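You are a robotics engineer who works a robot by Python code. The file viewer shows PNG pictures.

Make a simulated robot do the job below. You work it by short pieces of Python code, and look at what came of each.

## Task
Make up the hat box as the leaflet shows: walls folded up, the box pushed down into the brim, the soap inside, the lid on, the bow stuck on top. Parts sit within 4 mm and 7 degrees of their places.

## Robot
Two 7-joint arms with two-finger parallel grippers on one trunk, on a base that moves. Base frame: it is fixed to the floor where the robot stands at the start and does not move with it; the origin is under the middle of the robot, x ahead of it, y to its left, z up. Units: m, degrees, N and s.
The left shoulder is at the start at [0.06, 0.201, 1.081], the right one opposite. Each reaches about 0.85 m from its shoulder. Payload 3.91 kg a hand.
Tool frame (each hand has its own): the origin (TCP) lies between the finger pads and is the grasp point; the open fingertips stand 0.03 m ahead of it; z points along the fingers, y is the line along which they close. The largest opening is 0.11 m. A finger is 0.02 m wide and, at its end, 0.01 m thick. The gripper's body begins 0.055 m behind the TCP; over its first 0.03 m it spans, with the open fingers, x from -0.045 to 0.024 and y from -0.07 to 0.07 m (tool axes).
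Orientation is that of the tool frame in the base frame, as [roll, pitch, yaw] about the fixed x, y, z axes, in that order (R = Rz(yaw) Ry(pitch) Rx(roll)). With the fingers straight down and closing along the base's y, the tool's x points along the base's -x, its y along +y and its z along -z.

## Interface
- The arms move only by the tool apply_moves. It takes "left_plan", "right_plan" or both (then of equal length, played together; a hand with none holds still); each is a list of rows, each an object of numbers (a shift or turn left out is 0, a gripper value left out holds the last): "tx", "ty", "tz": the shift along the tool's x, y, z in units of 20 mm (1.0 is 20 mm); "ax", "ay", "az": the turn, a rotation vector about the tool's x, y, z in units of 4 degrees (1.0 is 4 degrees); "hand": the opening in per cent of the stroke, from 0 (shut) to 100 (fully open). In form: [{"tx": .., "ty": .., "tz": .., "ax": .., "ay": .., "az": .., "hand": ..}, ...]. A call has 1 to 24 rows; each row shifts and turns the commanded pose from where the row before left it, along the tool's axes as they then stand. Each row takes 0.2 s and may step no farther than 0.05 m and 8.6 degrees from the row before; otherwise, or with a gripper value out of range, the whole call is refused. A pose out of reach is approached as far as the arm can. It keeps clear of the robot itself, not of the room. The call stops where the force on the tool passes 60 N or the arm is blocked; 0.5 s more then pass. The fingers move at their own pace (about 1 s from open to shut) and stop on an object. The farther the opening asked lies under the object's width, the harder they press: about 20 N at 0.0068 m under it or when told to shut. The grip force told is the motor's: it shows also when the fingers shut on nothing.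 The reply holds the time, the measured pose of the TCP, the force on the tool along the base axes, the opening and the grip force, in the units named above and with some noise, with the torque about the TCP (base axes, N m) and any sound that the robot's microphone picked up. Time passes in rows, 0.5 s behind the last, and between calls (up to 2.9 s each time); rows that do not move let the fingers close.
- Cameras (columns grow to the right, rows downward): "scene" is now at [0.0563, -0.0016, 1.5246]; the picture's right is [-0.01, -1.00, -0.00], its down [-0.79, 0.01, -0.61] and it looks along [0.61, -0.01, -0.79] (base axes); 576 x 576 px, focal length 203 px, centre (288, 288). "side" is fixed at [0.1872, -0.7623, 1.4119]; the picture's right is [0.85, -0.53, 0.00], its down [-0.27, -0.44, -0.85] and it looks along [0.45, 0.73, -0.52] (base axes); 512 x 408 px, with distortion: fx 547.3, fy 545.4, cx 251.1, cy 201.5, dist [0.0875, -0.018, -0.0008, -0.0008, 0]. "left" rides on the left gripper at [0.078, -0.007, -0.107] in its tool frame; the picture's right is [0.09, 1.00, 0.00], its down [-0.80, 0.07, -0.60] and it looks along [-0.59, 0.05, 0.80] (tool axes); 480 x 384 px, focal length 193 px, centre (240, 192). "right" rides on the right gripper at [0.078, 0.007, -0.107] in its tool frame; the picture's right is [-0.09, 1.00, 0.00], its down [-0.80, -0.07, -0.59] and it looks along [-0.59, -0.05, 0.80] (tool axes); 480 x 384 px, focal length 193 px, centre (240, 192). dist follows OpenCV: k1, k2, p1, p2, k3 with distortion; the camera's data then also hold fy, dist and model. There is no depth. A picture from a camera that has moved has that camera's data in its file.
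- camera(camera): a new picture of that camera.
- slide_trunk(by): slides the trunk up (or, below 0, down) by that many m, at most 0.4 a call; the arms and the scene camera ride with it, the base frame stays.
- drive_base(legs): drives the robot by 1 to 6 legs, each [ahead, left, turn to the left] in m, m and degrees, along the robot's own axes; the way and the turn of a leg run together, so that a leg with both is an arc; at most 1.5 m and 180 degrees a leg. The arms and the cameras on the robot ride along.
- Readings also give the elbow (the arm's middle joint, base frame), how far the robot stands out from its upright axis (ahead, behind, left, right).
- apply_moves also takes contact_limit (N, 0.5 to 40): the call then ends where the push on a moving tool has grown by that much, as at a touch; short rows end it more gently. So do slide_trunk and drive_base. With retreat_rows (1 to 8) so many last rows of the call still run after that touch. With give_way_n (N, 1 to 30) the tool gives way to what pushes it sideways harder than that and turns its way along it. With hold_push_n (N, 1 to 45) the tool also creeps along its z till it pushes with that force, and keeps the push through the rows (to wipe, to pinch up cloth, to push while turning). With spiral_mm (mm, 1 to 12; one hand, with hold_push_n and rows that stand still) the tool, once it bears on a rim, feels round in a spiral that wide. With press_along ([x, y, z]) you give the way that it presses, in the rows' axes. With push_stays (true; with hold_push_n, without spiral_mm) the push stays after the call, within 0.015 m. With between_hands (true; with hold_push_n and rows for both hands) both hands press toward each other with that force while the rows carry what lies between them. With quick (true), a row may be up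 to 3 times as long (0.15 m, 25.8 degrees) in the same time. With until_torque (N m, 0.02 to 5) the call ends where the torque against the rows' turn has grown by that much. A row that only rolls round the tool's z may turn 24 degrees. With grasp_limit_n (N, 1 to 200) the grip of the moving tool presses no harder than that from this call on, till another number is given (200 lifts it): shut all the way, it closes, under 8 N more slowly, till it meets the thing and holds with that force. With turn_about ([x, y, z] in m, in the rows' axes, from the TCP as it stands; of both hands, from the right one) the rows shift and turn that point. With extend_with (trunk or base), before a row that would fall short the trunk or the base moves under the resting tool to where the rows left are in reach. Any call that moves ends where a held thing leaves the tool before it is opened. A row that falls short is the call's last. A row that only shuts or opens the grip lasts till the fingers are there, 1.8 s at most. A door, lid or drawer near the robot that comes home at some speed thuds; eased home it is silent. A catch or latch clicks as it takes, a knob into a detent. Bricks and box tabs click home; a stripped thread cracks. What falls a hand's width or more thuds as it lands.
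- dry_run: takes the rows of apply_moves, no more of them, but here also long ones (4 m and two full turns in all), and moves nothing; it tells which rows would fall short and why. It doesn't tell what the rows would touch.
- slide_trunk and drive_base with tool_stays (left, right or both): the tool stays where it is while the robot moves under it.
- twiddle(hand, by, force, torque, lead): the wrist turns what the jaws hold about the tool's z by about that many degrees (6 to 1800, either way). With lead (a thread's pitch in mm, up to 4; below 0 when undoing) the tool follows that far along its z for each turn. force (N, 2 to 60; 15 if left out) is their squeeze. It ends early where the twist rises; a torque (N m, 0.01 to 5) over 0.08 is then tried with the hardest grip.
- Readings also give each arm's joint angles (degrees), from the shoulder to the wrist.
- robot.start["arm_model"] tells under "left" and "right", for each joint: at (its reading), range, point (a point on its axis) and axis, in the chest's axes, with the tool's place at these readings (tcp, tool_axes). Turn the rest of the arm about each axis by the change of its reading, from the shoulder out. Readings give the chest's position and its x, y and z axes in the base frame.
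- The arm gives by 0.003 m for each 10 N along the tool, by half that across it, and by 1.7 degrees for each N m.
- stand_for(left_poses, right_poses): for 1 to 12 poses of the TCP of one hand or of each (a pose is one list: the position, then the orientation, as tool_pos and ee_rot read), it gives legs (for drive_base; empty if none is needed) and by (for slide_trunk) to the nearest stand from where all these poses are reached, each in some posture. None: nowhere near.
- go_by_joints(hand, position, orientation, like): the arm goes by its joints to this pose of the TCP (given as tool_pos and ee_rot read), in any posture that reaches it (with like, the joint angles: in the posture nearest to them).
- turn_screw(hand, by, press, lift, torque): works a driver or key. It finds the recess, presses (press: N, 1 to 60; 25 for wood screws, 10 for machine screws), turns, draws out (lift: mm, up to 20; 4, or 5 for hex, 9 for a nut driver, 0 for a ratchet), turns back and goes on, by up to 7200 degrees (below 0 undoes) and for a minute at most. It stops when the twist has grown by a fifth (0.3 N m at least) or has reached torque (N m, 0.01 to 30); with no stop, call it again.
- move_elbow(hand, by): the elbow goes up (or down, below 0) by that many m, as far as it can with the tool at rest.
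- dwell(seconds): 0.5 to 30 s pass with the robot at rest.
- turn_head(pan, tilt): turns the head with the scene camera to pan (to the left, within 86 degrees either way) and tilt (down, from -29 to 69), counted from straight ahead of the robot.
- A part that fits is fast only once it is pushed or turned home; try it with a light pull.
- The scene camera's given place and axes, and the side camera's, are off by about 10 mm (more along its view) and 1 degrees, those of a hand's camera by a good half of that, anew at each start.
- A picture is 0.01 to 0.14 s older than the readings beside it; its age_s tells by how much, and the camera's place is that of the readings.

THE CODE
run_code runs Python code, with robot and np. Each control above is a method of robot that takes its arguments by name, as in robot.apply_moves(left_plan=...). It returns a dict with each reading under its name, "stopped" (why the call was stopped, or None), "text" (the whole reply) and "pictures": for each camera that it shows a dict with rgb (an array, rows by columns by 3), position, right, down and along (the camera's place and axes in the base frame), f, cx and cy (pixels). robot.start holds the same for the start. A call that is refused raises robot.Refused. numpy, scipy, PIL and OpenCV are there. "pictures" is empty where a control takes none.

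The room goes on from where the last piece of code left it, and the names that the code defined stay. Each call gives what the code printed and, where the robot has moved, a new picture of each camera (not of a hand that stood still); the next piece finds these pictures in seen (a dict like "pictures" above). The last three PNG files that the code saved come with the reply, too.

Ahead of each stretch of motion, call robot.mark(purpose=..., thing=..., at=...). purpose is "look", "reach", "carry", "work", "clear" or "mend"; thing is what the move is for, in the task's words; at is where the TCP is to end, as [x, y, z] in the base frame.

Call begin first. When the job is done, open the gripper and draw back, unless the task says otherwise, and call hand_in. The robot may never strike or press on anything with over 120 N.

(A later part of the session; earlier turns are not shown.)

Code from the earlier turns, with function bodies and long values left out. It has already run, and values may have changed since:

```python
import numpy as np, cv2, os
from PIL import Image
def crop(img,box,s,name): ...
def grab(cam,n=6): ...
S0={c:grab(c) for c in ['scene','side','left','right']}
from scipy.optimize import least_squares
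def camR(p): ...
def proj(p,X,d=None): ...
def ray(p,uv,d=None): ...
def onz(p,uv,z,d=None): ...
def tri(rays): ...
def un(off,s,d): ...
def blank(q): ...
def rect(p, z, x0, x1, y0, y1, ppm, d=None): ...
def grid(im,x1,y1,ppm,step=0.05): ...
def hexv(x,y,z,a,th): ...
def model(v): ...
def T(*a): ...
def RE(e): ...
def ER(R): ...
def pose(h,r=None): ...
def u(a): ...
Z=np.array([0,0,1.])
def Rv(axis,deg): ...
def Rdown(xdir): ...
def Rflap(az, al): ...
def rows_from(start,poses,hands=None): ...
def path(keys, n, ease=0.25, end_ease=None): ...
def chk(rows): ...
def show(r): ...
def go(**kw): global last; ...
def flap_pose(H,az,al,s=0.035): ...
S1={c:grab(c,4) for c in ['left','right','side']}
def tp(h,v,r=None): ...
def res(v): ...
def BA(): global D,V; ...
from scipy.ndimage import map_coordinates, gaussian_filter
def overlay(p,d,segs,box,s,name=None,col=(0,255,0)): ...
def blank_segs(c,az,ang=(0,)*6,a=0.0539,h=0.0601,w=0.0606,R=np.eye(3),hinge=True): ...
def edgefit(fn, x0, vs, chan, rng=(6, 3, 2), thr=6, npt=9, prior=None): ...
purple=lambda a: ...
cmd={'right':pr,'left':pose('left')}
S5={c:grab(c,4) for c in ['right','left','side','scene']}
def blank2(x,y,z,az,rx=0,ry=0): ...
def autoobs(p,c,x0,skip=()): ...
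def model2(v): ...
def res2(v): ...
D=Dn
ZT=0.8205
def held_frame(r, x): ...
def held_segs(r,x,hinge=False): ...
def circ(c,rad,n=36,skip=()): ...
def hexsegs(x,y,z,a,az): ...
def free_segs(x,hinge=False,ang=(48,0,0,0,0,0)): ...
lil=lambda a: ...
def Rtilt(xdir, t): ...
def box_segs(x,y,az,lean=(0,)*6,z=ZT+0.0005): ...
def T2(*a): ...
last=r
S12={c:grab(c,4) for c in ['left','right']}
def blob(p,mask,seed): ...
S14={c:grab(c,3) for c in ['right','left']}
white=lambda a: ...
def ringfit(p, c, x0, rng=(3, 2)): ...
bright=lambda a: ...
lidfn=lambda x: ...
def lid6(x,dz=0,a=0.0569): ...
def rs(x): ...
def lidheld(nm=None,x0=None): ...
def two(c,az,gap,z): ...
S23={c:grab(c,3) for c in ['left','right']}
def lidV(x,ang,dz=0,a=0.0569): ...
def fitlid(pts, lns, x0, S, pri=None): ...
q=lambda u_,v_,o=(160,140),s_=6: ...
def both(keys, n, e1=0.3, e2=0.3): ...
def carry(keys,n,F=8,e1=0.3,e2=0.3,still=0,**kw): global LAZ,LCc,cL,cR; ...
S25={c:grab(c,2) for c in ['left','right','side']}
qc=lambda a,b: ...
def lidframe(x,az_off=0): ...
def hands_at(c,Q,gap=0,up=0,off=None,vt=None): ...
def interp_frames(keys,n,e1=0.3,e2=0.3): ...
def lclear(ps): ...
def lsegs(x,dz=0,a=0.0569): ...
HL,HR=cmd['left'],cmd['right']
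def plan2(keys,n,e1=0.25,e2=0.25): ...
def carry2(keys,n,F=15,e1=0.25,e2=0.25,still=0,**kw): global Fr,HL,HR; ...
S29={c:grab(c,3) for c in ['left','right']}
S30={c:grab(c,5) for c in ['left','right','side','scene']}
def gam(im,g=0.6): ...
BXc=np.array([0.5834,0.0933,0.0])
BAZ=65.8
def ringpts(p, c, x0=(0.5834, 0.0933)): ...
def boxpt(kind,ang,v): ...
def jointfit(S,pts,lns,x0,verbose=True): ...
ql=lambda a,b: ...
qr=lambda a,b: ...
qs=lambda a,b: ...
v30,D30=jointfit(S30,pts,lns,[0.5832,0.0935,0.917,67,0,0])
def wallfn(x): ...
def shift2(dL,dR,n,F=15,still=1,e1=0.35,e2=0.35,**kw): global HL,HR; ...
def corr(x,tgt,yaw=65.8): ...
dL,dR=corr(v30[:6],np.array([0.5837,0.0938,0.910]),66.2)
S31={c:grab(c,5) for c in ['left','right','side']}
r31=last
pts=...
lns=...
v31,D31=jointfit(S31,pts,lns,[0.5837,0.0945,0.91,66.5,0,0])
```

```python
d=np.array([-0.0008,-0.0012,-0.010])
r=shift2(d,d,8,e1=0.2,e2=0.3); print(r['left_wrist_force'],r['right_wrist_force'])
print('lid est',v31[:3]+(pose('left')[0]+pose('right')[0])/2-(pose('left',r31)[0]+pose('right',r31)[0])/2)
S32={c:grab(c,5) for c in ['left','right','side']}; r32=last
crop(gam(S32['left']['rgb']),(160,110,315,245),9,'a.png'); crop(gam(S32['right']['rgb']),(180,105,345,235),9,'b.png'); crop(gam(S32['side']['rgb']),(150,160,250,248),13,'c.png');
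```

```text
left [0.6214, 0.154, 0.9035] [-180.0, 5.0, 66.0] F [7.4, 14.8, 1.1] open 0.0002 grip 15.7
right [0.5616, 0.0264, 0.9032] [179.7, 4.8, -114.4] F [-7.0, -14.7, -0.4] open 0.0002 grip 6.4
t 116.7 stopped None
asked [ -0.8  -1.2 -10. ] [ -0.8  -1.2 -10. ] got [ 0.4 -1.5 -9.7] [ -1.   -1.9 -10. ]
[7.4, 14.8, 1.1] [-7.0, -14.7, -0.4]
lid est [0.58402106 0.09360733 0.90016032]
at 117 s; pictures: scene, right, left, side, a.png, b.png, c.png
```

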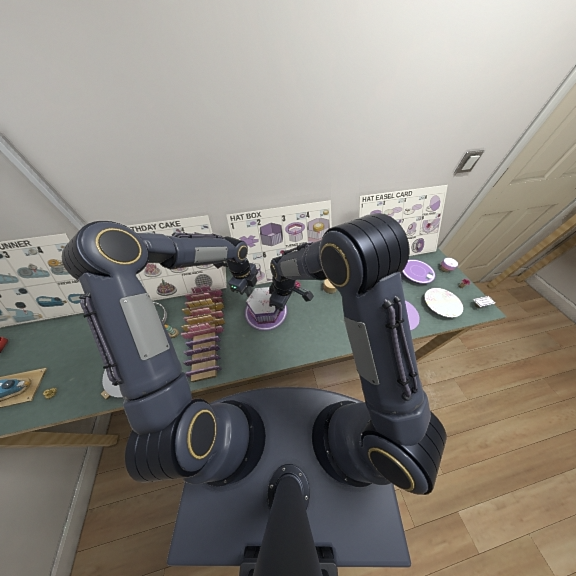

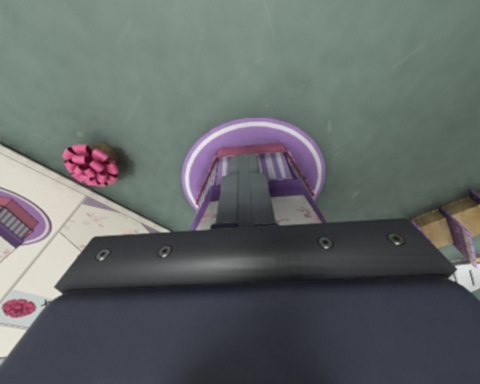

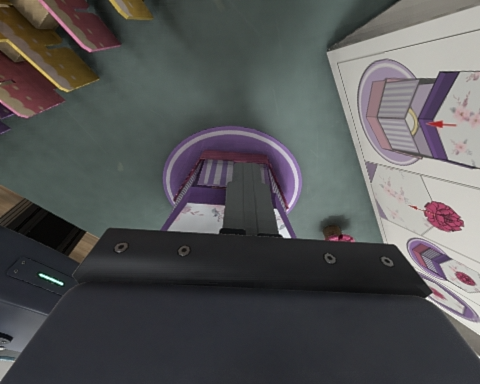

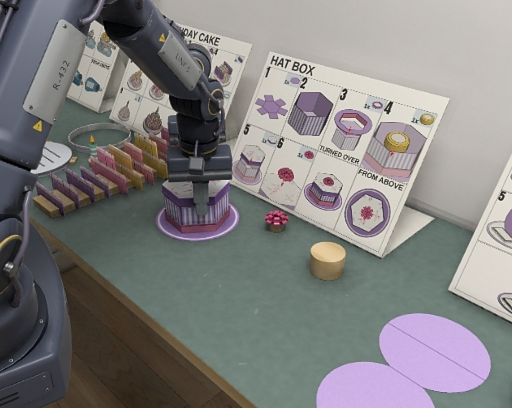

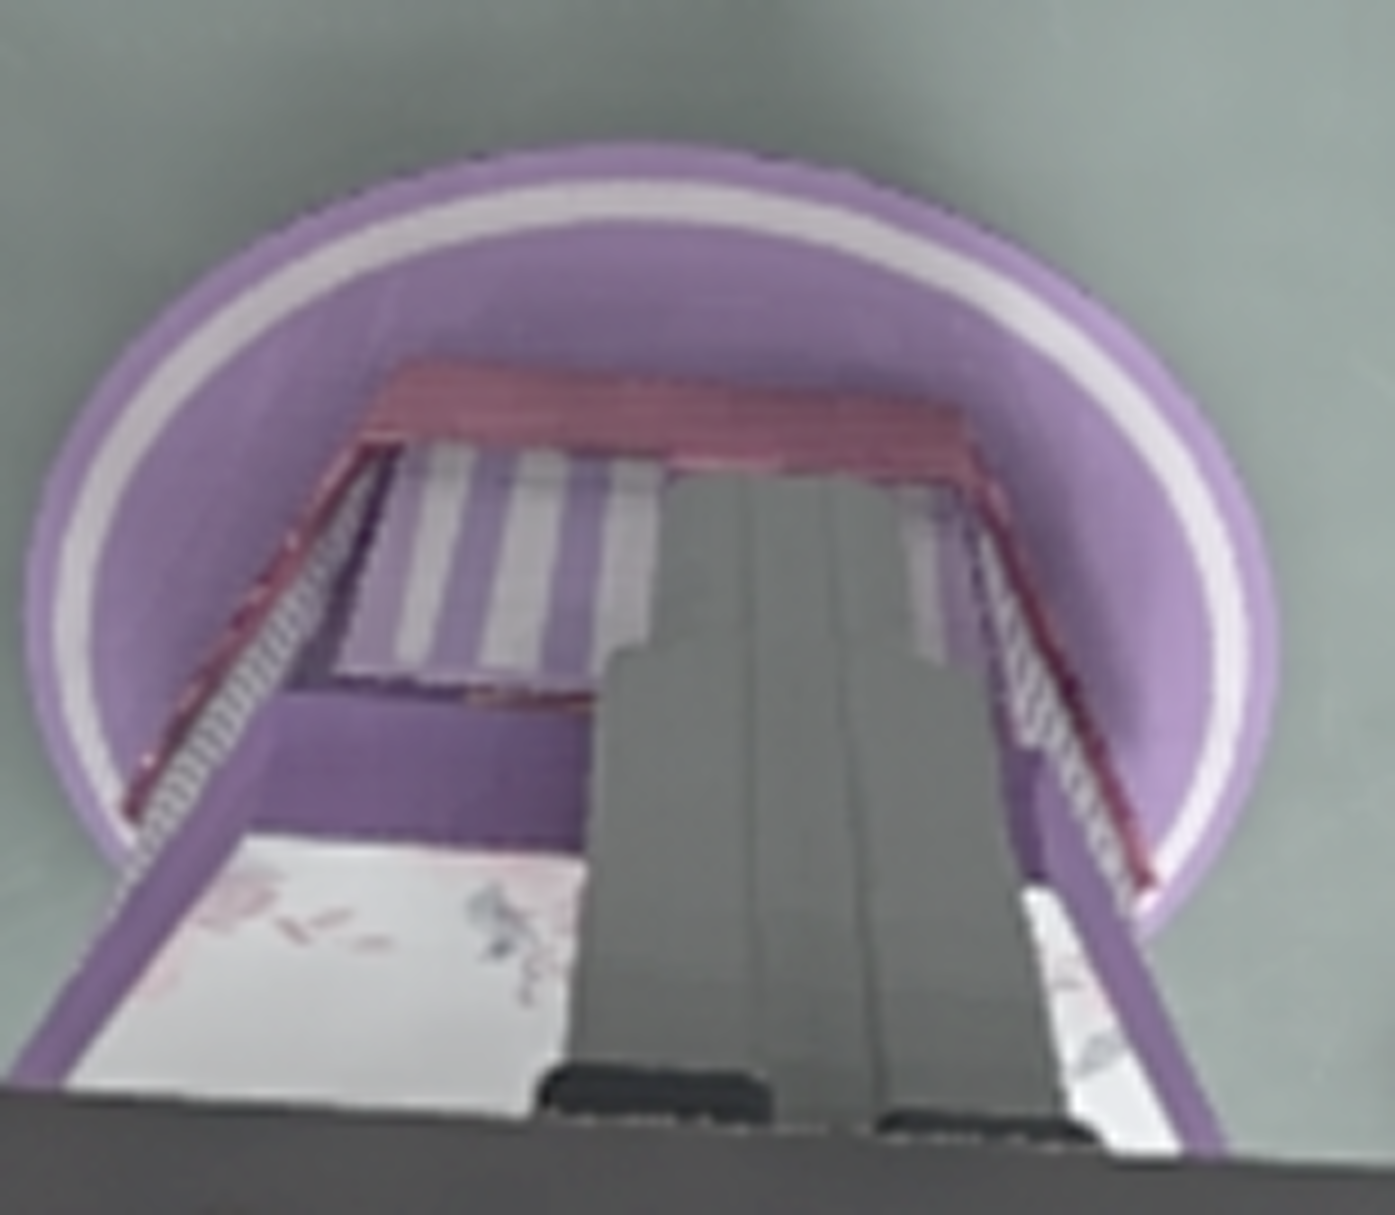

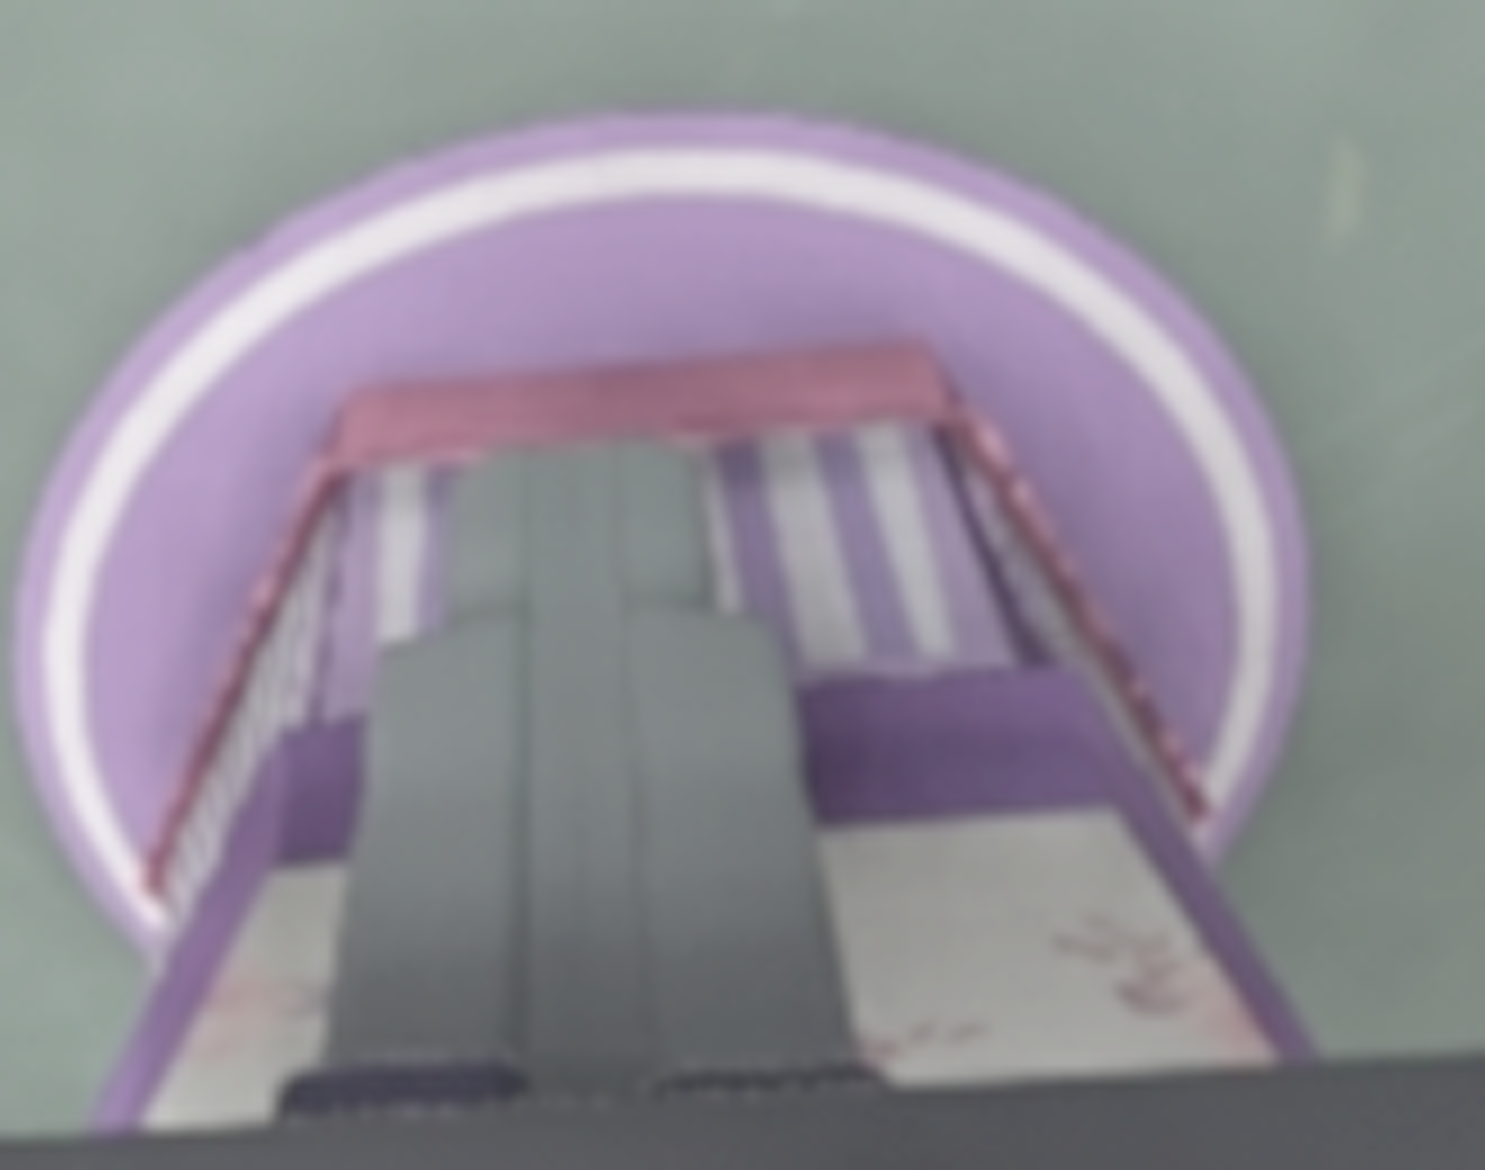

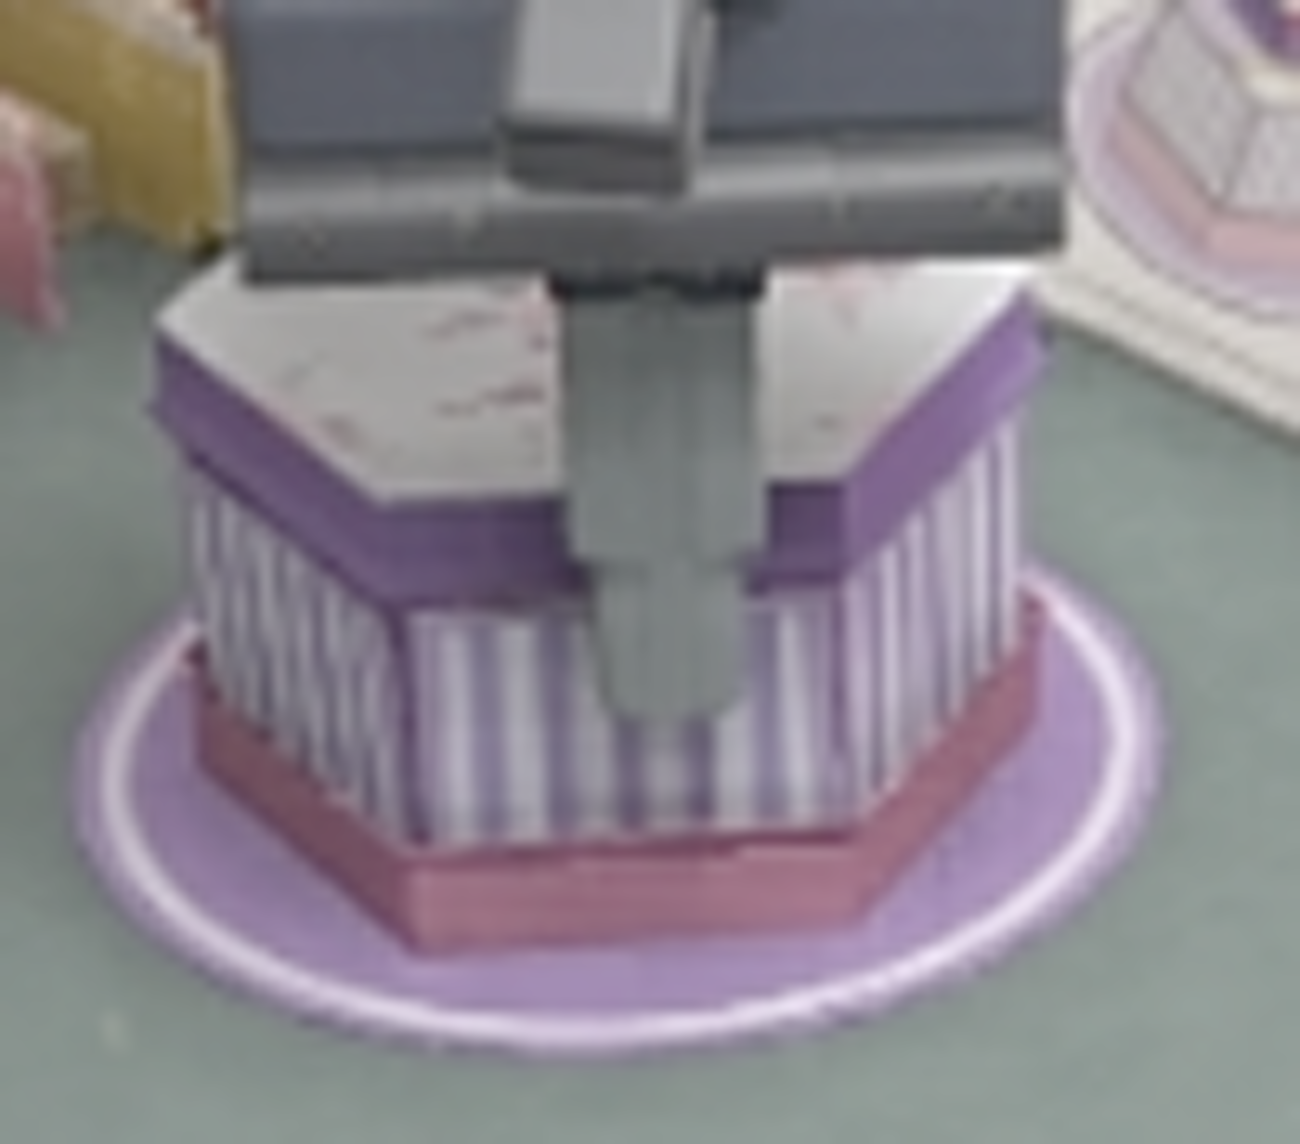

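```python
d=np.array([-0.0005,0.0005,-0.009])
r=shift2(d,d,8,e1=0.15,e2=0.2,still=2); print(r['left_mean force'],r['right_mean force'])
S33={c:grab(c,4) for c in ['left','right','side','scene']}; r33=last
a=crop(gam(S33['left']['rgb']),(160,120,315,245),6,'a.png'); b=crop(gam(S33['right']['rgb']),(175,110,330,235),6,'b.png'); Image.fromarray(np.hstack([a,b])).save('a.png'); crop(gam(S33['scene']['rgb']),(235,275,295,335),14,'b.png'); crop(gam(S33['side']['rgb']),(150,160,250,248),11,'c.png');
```

```text
left [0.621, 0.1541, 0.8954] [-180.0, 5.1, 65.9] F [6.1, 13.3, 0.3] open 0.0002 grip 15.6
right [0.5619, 0.0272, 0.8958] [179.7, 5.0, -114.4] F [-5.9, -12.5, 0.7] open 0.0002 grip 6.7
t 119.0 stopped None
asked [-0.5  0.5 -9. ] [-0.5  0.5 -9. ] got [-0.4  0.1 -8.1] [ 0.3  0.8 -7.4]
[6.08, 13.44, 0.33] [-5.96, -13.01, 0.01]
at 119 s; pictures: scene, right, left, side, a.png, b.png, c.png
```

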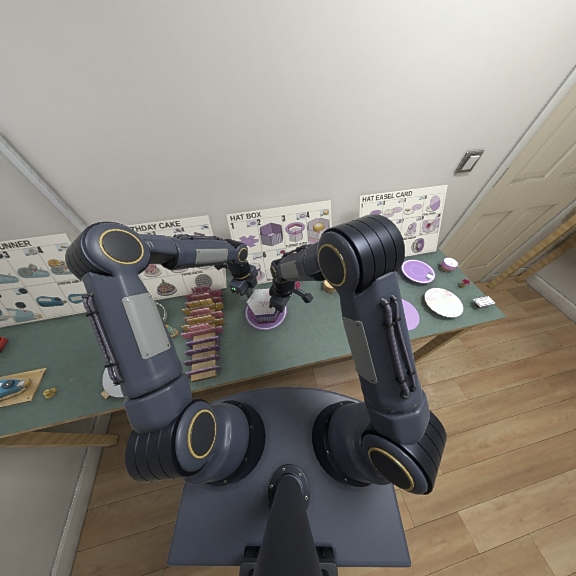

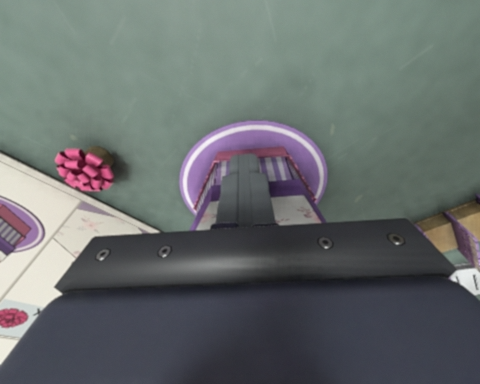

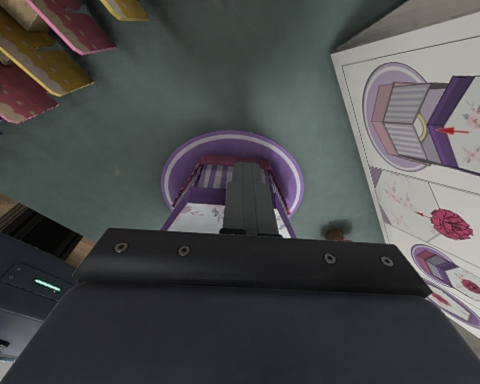

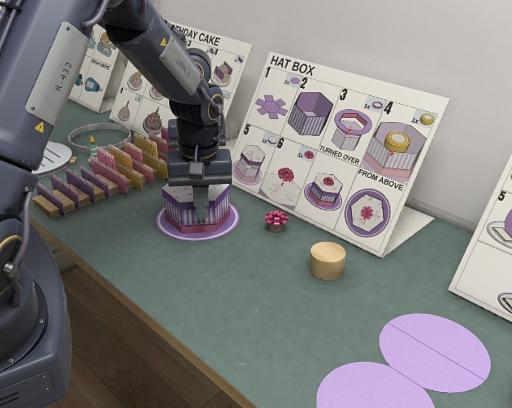

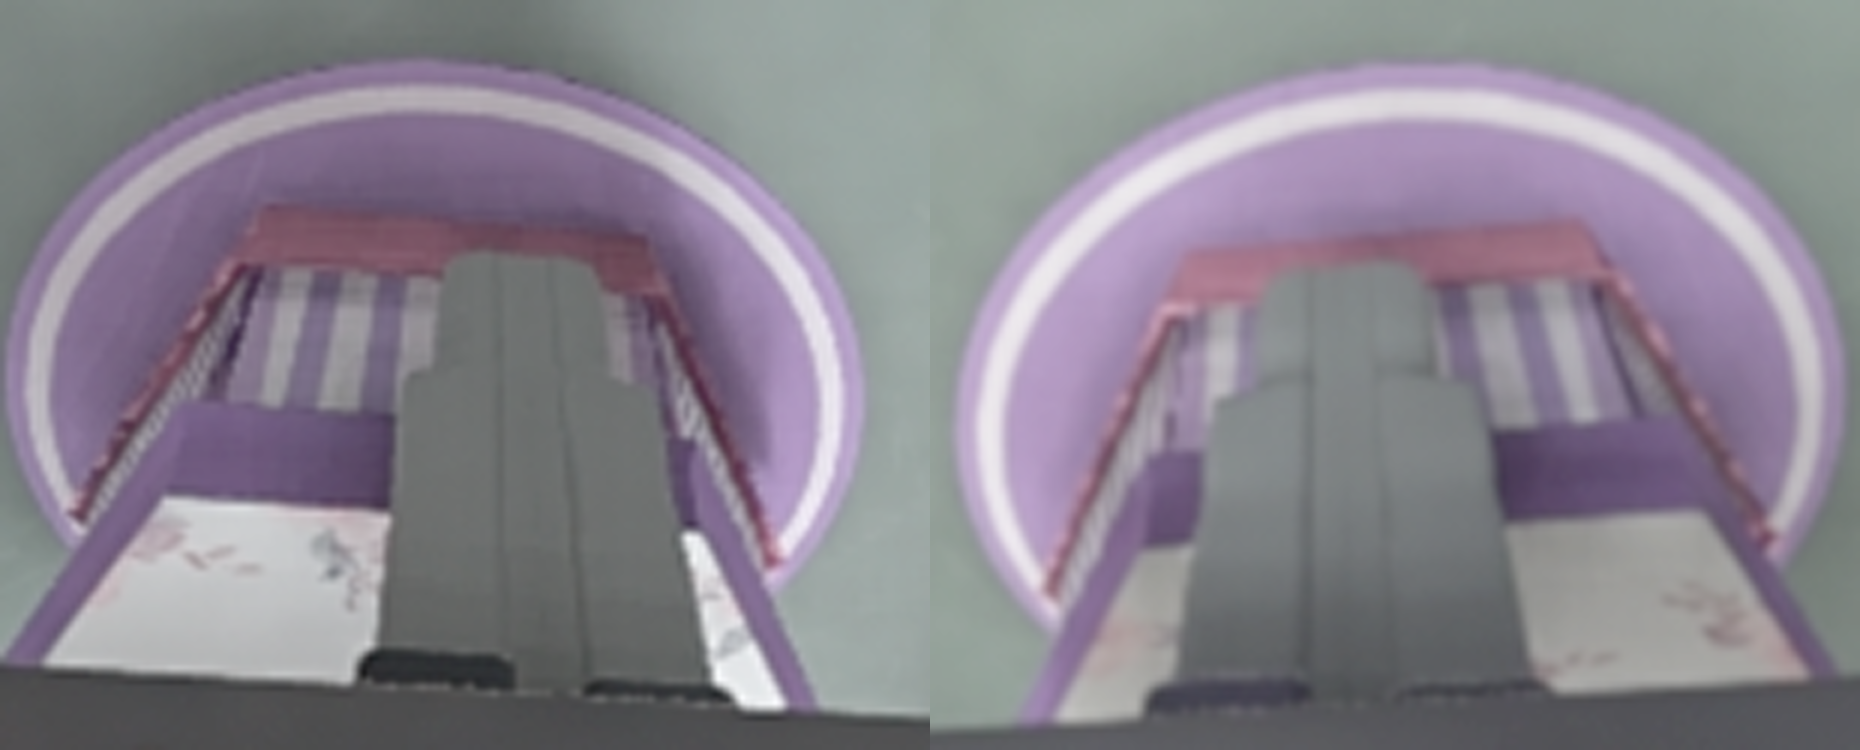

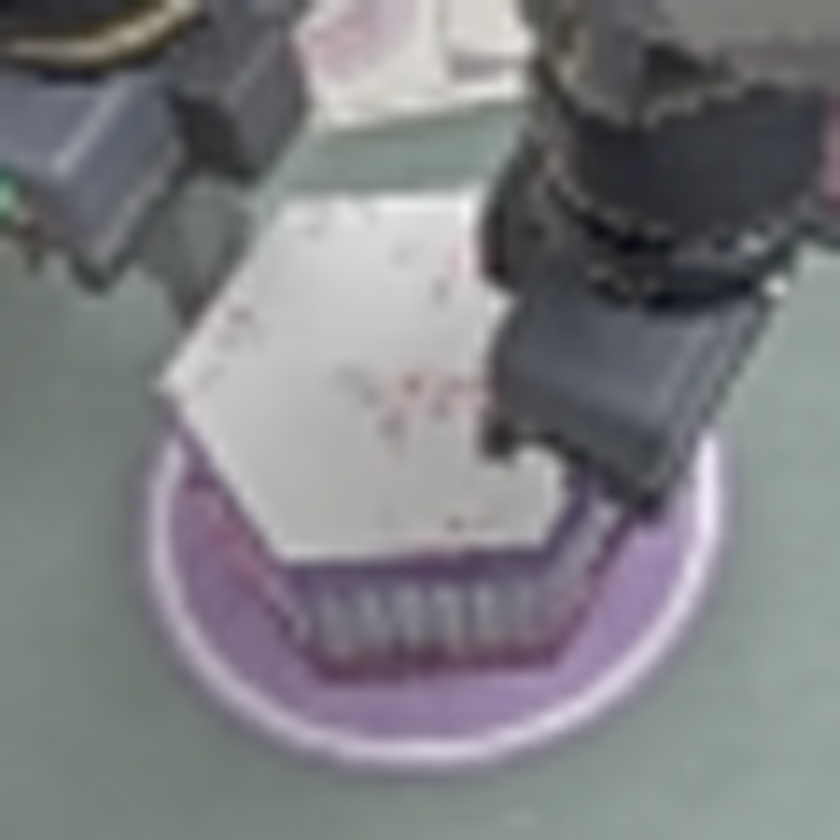

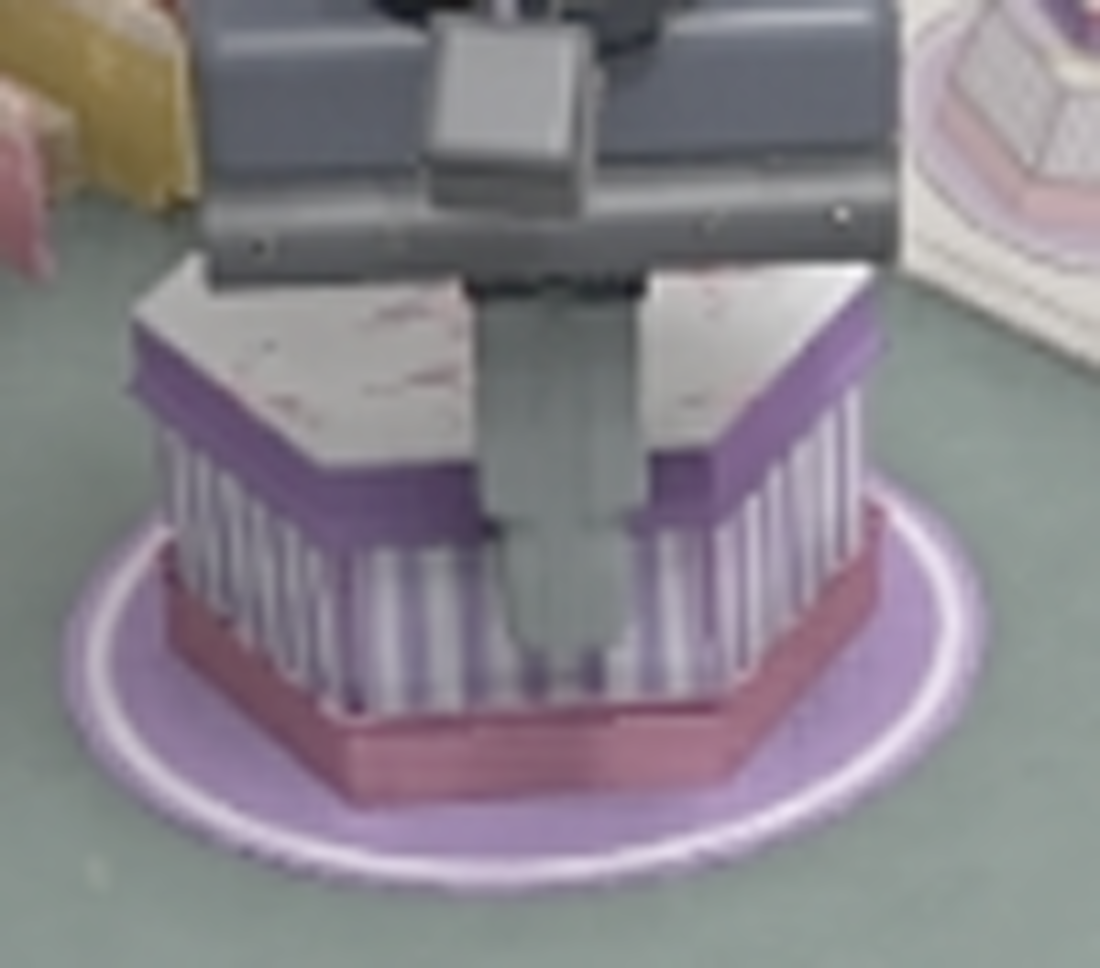

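```python
robot.mark(purpose='work',thing='lid',at=[0.562,0.027,0.884])
d=np.array([0,0,-0.0125])
r=shift2(d,d,8,e1=0.15,e2=0.4,still=2); print(r['left_mean force'],r['right_mean force']); print([l for l in r['text'].split('\n') if 'sound' in l or 'click' in l or 'heard' in l])
```

```text
left [0.6213, 0.1541, 0.8845] [179.9, 5.1, 65.9] F [5.8, 13.5, 2.2] open 0.0002 grip 16.2
right [0.5604, 0.0269, 0.8835] [179.7, 5.0, -114.4] F [-7.2, -14.4, 3.1] open 0.0002 grip 7.0
t 121.2 stopped None
asked [  0.    0.  -12.5] [  0.    0.  -12.5] got [  0.3   0.  -10.9] [ -1.5  -0.3 -12.3]
[5.8, 13.6, 2.99] [-7.16, -14.05, 3.29]
[]
at 121 s; pictures: scene, right, left, side
```

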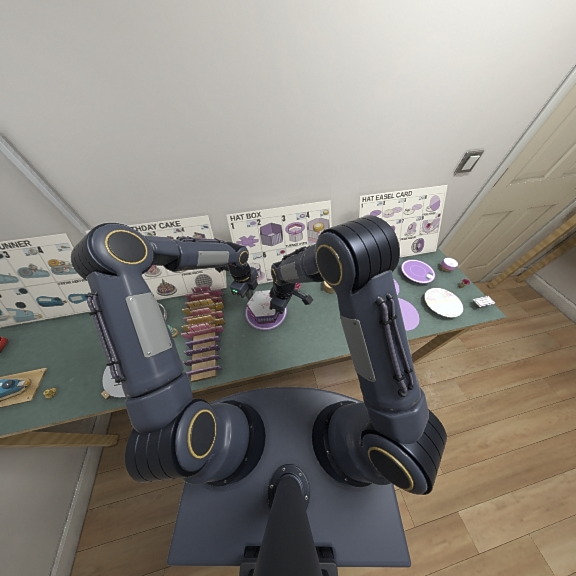

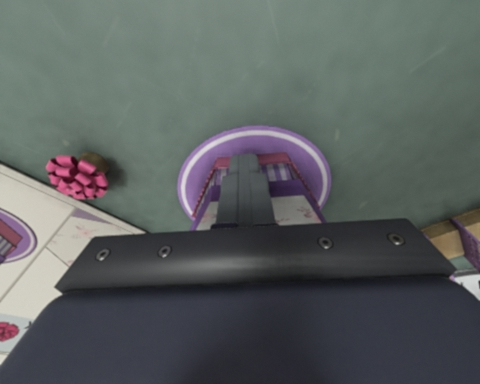

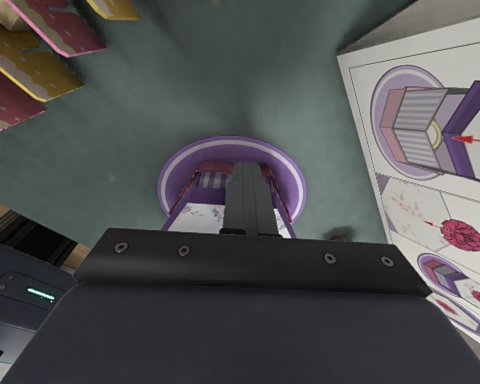

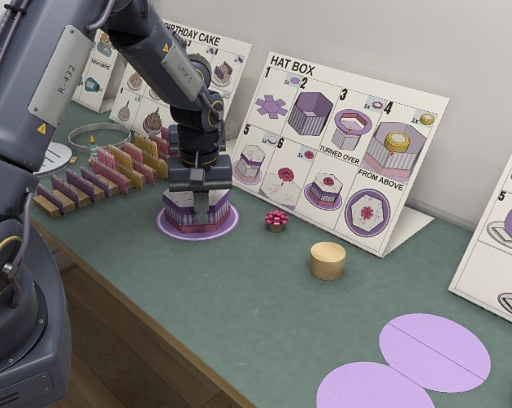

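```python
S34={c:grab(c,4) for c in ['right','side']}; r34=last
pink=lambda im:(im[...,0].astype(int)-im[...,1]>28)&(im[...,0].astype(int)>im[...,2].astype(int)+8)
vw=[('left',S23['left']),('left',S25['left']),('left',S5['left']),('left',S12['left']),('left',S29['left']),('right',S34['right']),('right',S14['right']),('right',S1['right']),('right',S30['right']),('side',S0['side'])]
# carve the bow's shape out of its outlines
gx,gy,gz=np.meshgrid(np.arange(0.664,0.724,0.001),np.arange(-0.054,0.006,0.001),np.arange(0.830,0.870,0.001),indexing='ij'); G=np.c_[gx.ravel(),gy.ravel(),gz.ravel()]; cnt=np.zeros(len(G)); tiles=[]; rays_=[]
for c,p in vw:
    uv0=proj(p,[0.6936,-0.0238,0.847],D[c])[0]; rad=np.abs(proj(p,np.array([0.6936,-0.0238,0.847])+0.03*np.array([u(a) for a in range(0,360,30)]),D[c])-uv0).max()
    m=pink(p['rgb']); yy,xx=np.mgrid[:m.shape[0],:m.shape[1]]; m&=np.hypot(xx-uv0[0],yy-uv0[1])<rad
    n_,lab,st,_=cv2.connectedComponentsWithStats(cv2.morphologyEx(m.astype(np.uint8),cv2.MORPH_CLOSE,np.ones((3,3)))); m=lab==1+st[1:,4].argmax()
    hull_=cv2.convexHull(np.argwhere(m)[:,::-1].astype(np.int32)); M=np.zeros(m.shape,np.uint8); cv2.fillConvexPoly(M,hull_,1)
    uv=proj(p,G,D[c])-0.5; cnt+=map_coordinates(M.astype(float),[uv[:,1],uv[:,0]],order=1)>0.4
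    yy,xx=np.nonzero(M); rays_.append(ray(p,(xx.mean()+0.5,yy.mean()+0.5),D[c]))
X,e=tri(rays_); print('centre',np.round(X,4),np.round(e,4))
K=G[cnt>=len(vw)-1]
for z in np.arange(0.830,0.866,0.002):
    k=K[np.abs(K[:,2]-z)<1e-4]
    if len(k): print(round(z,3),np.round(k[:,:2].mean(0),4),'dia',round(2*np.sqrt(len(k)/np.pi),1))
c0=np.array([X[0],X[1],0])
a=overlay(S1['right'],D['right'],circ(c0+Z*ZT,0.011)+circ(c0+Z*0.84,0.011),(290,20,335,65),20); b=crop(gam(S1['right']['rgb']),(290,20,335,65),20,'a.png'); Image.fromarray(np.hstack([a,b])).save('a.png')
crop(gam(S34['right']['rgb']),(35,140,125,210),12,'b.png'); overlay(S23['left'],D['left'],circ(c0+Z*0.846,0.021),(215,0,330,120),8,'c.png');
```

```text
centre [ 0.6957 -0.024   0.8444] [0.0041 0.003  0.0022 0.001  0.0031 0.0022 0.0019 0.0028 0.0028 0.0012]
0.83 [ 0.7045 -0.0236] dia 23.7
0.832 [ 0.7031 -0.0237] dia 28.1
0.834 [ 0.7023 -0.0236] dia 32.8
0.836 [ 0.7008 -0.0237] dia 36.5
0.838 [ 0.6995 -0.0239] dia 39.8
0.84 [ 0.6978 -0.0245] dia 43.0
0.842 [ 0.6968 -0.0244] dia 45.0
0.844 [ 0.6964 -0.0242] dia 45.3
0.846 [ 0.6959 -0.0241] dia 44.3
0.848 [ 0.6954 -0.0242] dia 42.5
0.85 [ 0.6943 -0.0243] dia 39.9
0.852 [ 0.6933 -0.0242] dia 36.9
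0.854 [ 0.6923 -0.0242] dia 33.6
0.856 [ 0.6914 -0.0244] dia 30.1
0.858 [ 0.6897 -0.0247] dia 25.4
0.86 [ 0.689  -0.0247] dia 20.1
0.862 [ 0.6895 -0.0242] dia 13.9
0.864 [ 0.6885 -0.0245] dia 8.8
0.866 [ 0.6885 -0.0247] dia 2.8
at 121 s; pictures: a.png, b.png, c.png
```

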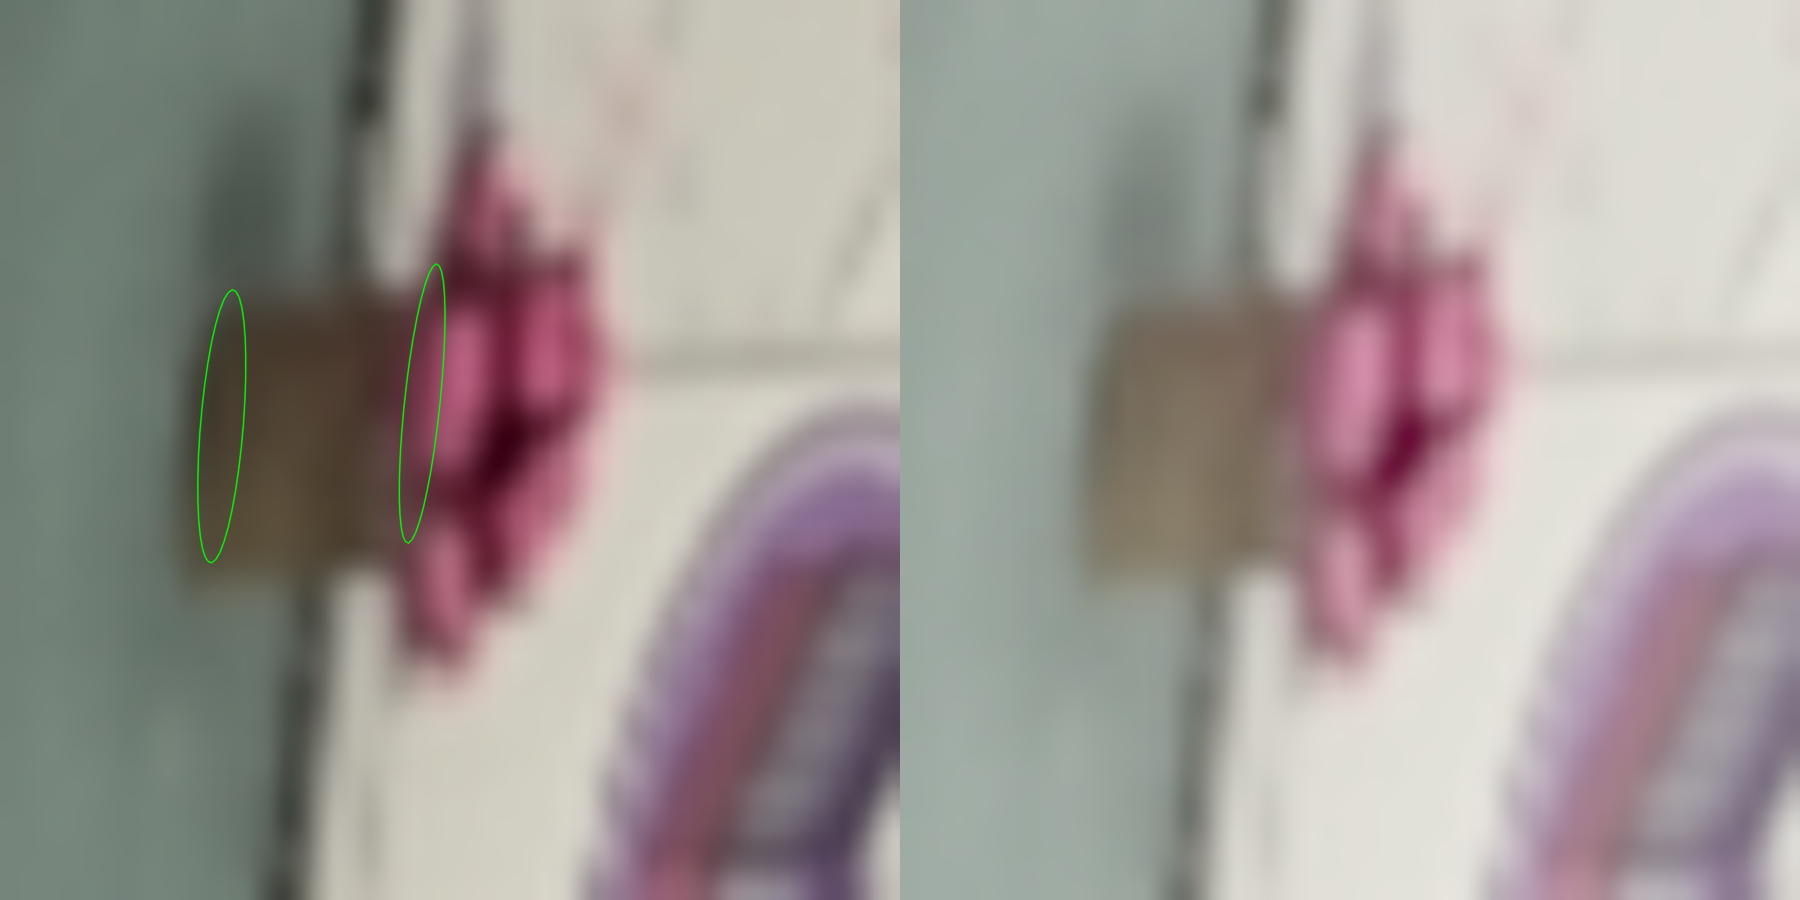

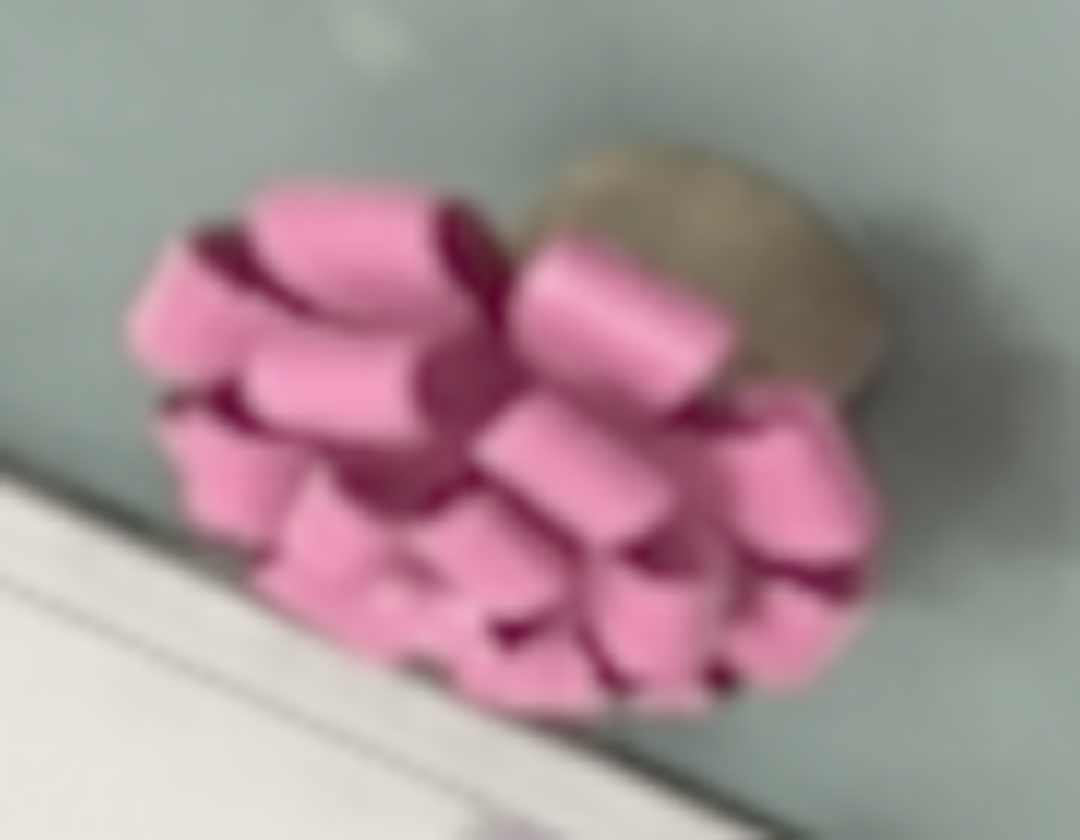

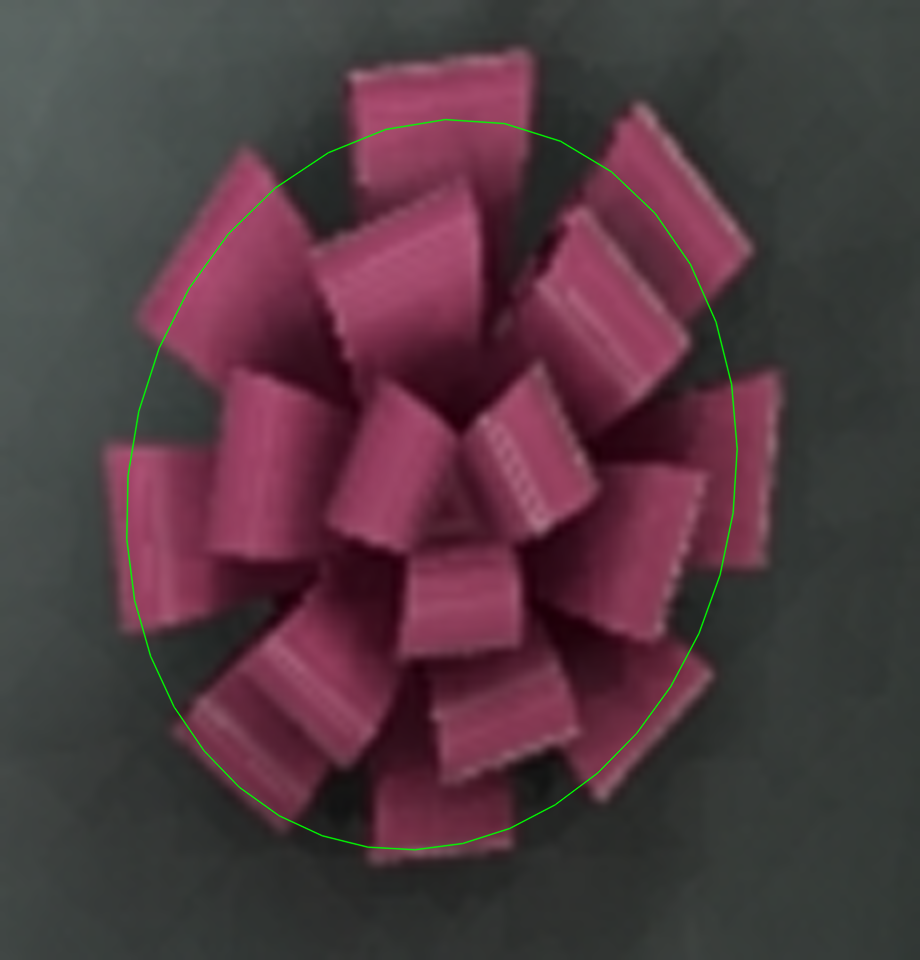

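```python
cl=(pose('left')[0]-0.003*u(65.8)-Z*0.001,HL[1]); cr=(pose('right')[0]+0.003*u(65.8)-Z*0.001,HR[1])
oL=(cl[0]+0.014*u(65.8)+Z*0.002,cl[1]); oR=(cr[0]-0.014*u(65.8)+Z*0.002,cr[1])
pL=(np.array([0.5834,0.0935,0.881+0.03+0.004]),Rdown(72))
wR=(np.array([0.672,-0.092,0.925]),Rdown(236))
Lp=path([cl,oL],3,0.4,0.2)+path([oL,(oL[0]+Z*0.036,cl[1]),(pL[0]+0.025*u(60)+Z*0.01,Rtilt(70,1.5)),pL],15,0.2,0.35)
Rp=path([cr,oR],3,0.4,0.2)+path([oR,(oR[0]+np.array([0.012,-0.035,0.028]),cr[1]),wR],15,0.2,0.35)
rl=rows_from(cl,Lp); rr=rows_from(cr,Rp,[None]*8+[62]*10); t=robot.dry_run(left_plan=rl,right_plan=rr)['text']; print(chk(rl),chk(rr),t)
print(np.round([np.r_[np.linalg.norm((a[0]+0.03*a[1][:,2]-BXc)[:2]),(a[0]+0.03*a[1][:,2])[2],b[0]] for a,b in zip(Lp,Rp)],3))
if t.startswith('every'):
    robot.mark(purpose='clear',thing='lid',at=[float(v) for v in wR[0]])
    r=go(left_plan=rl,right_plan=rr); cmd['left'],cmd['right']=pL,wR
```

```text
(np.float64(0.0145), np.float64(1.18)) (np.float64(0.0175), np.float64(1.44)) every row is in reach
[[ 0.068  0.854  0.561  0.027  0.883]
 [ 0.074  0.855  0.558  0.022  0.884]
 [ 0.079  0.856  0.556  0.017  0.884]
 [ 0.079  0.858  0.556  0.015  0.886]
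 [ 0.079  0.866  0.558  0.008  0.893]
 [ 0.079  0.878  0.561 -0.002  0.902]
 [ 0.079  0.888  0.566 -0.014  0.911]
 [ 0.079  0.892  0.572 -0.025  0.914]
 [ 0.074  0.893  0.58  -0.035  0.917]
 [ 0.063  0.894  0.59  -0.045  0.919]
 [ 0.05   0.895  0.601 -0.055  0.921]
 [ 0.036  0.895  0.615 -0.064  0.923]
 [ 0.024  0.895  0.63  -0.073  0.924]
 [ 0.015  0.893  0.644 -0.08   0.925]
 [ 0.009  0.89   0.656 -0.086  0.925]
 [ 0.004  0.887  0.665 -0.089  0.925]
 [ 0.001  0.886  0.67  -0.091  0.925]
 [ 0.     0.885  0.672 -0.092  0.925]]
left [0.5818, 0.0894, 0.9148] [179.8, 0.1, 72.1] F [0.2, -0.4, -0.2] open 0.0002 grip 15.9
right [0.6752, -0.089, 0.9273] [179.9, -0.1, -123.7] F [-0.5, -0.3, -0.4] open 0.0688 grip 0.1
t 125.1 stopped None
at 125 s; pictures: scene, right, left, side
```

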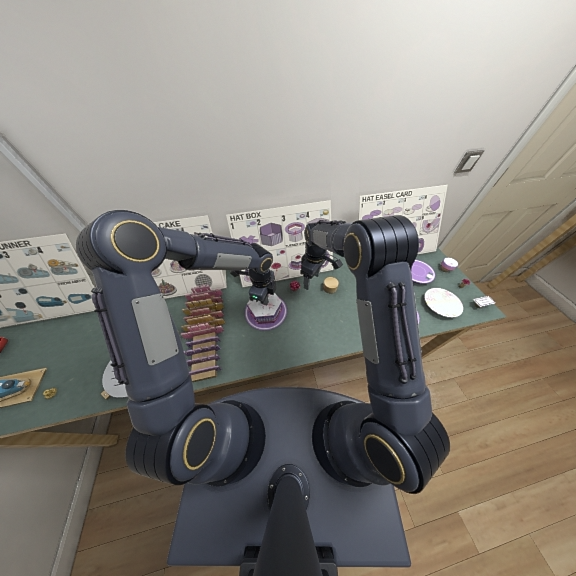

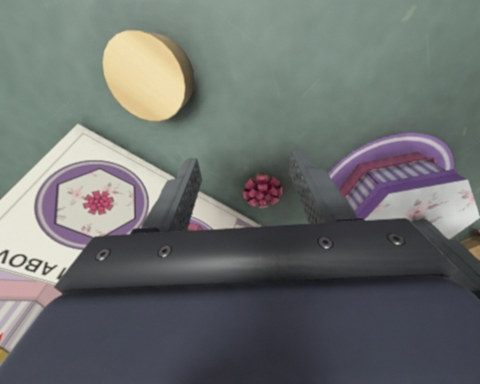

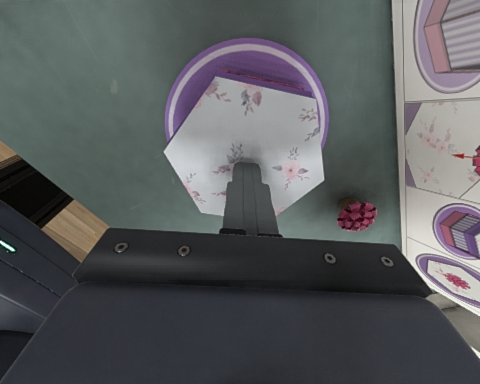

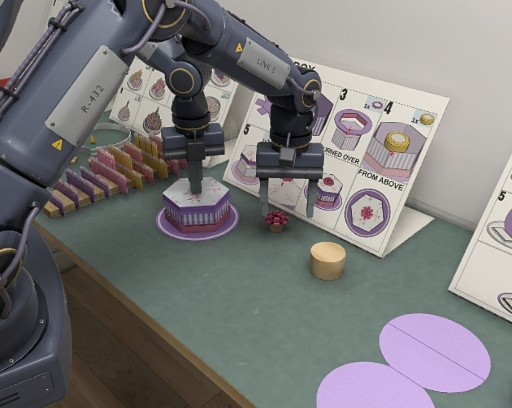

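```python
S35={c:grab(c,3) for c in ['right','left']}; r35=last
robot.mark(purpose='work',thing='lid',at=[0.582,0.09,0.911])
r=go(left_plan=[dict(tz=0.1)]+[dict(tz=0.)]*6,hold_push_n=12); print(r['text'])
```

```text
left [0.5817, 0.0888, 0.9121] [179.7, 0.1, 72.0] F [-2.8, 0.8, 12.0] open 0.0002 grip 15.7
right [0.6747, -0.0887, 0.9275] [179.9, -0.1, -123.7] F [0.4, -0.4, -1.3] open 0.0688 grip 0.1
t 126.7 stopped None
t: 126.7
left_tool_pos: [0.5817, 0.0888, 0.9121]
left_ee_rot: [179.7, 0.1, 72.0]
left_wrist_force: [-2.8, 0.8, 12.0]
left_mean force: [-1.85, 1.44, 13.19]
left_wrist_torque: [0.02, 0.09, 0.0]
left_opening: 0.0002
left_grasp_force: 15.7
left_joint angles: [-6.9, 45.1, 12.8, 97.5, -37.7, 50.6, -64.1]
left_elbow: [0.4022, 0.2561, 1.3129]
right_tool_pos: [0.6747, -0.0887, 0.9275]
right_ee_rot: [179.9, -0.1, -123.7]
right_wrist_force: [0.4, -0.4, -1.3]
right_mean force: [0.1, 0.1, 0.17]
right_wrist_torque: [-0.02, 0.02, 0.0]
right_opening: 0.0688
right_grasp_force: 0.1
right_joint angles: [-27.0, 55.9, -23.7, 73.8, 0.0, 57.1, -43.8]
right_elbow: [0.4144, -0.1455, 1.3045]
left joints allow a turn about the tool's z of: [120.0, -300.0]
trunk travel left (down, up): [-0.524, 0.066]
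robot x, y, heading: [0.103, -0.0002, 0.1]
stands out: [0.627, 0.287, 0.325, 0.295]
chest position: [0.1086, 0.0003, 1.0799]
chest axes: [[1.0, 0.0011, -0.0017], [-0.0011, 1.0, -0.0002], [0.0017, 0.0002, 1.0]]
head pan, tilt: [-0.5, 52.2]
at 127 s; pictures: scene, side
```

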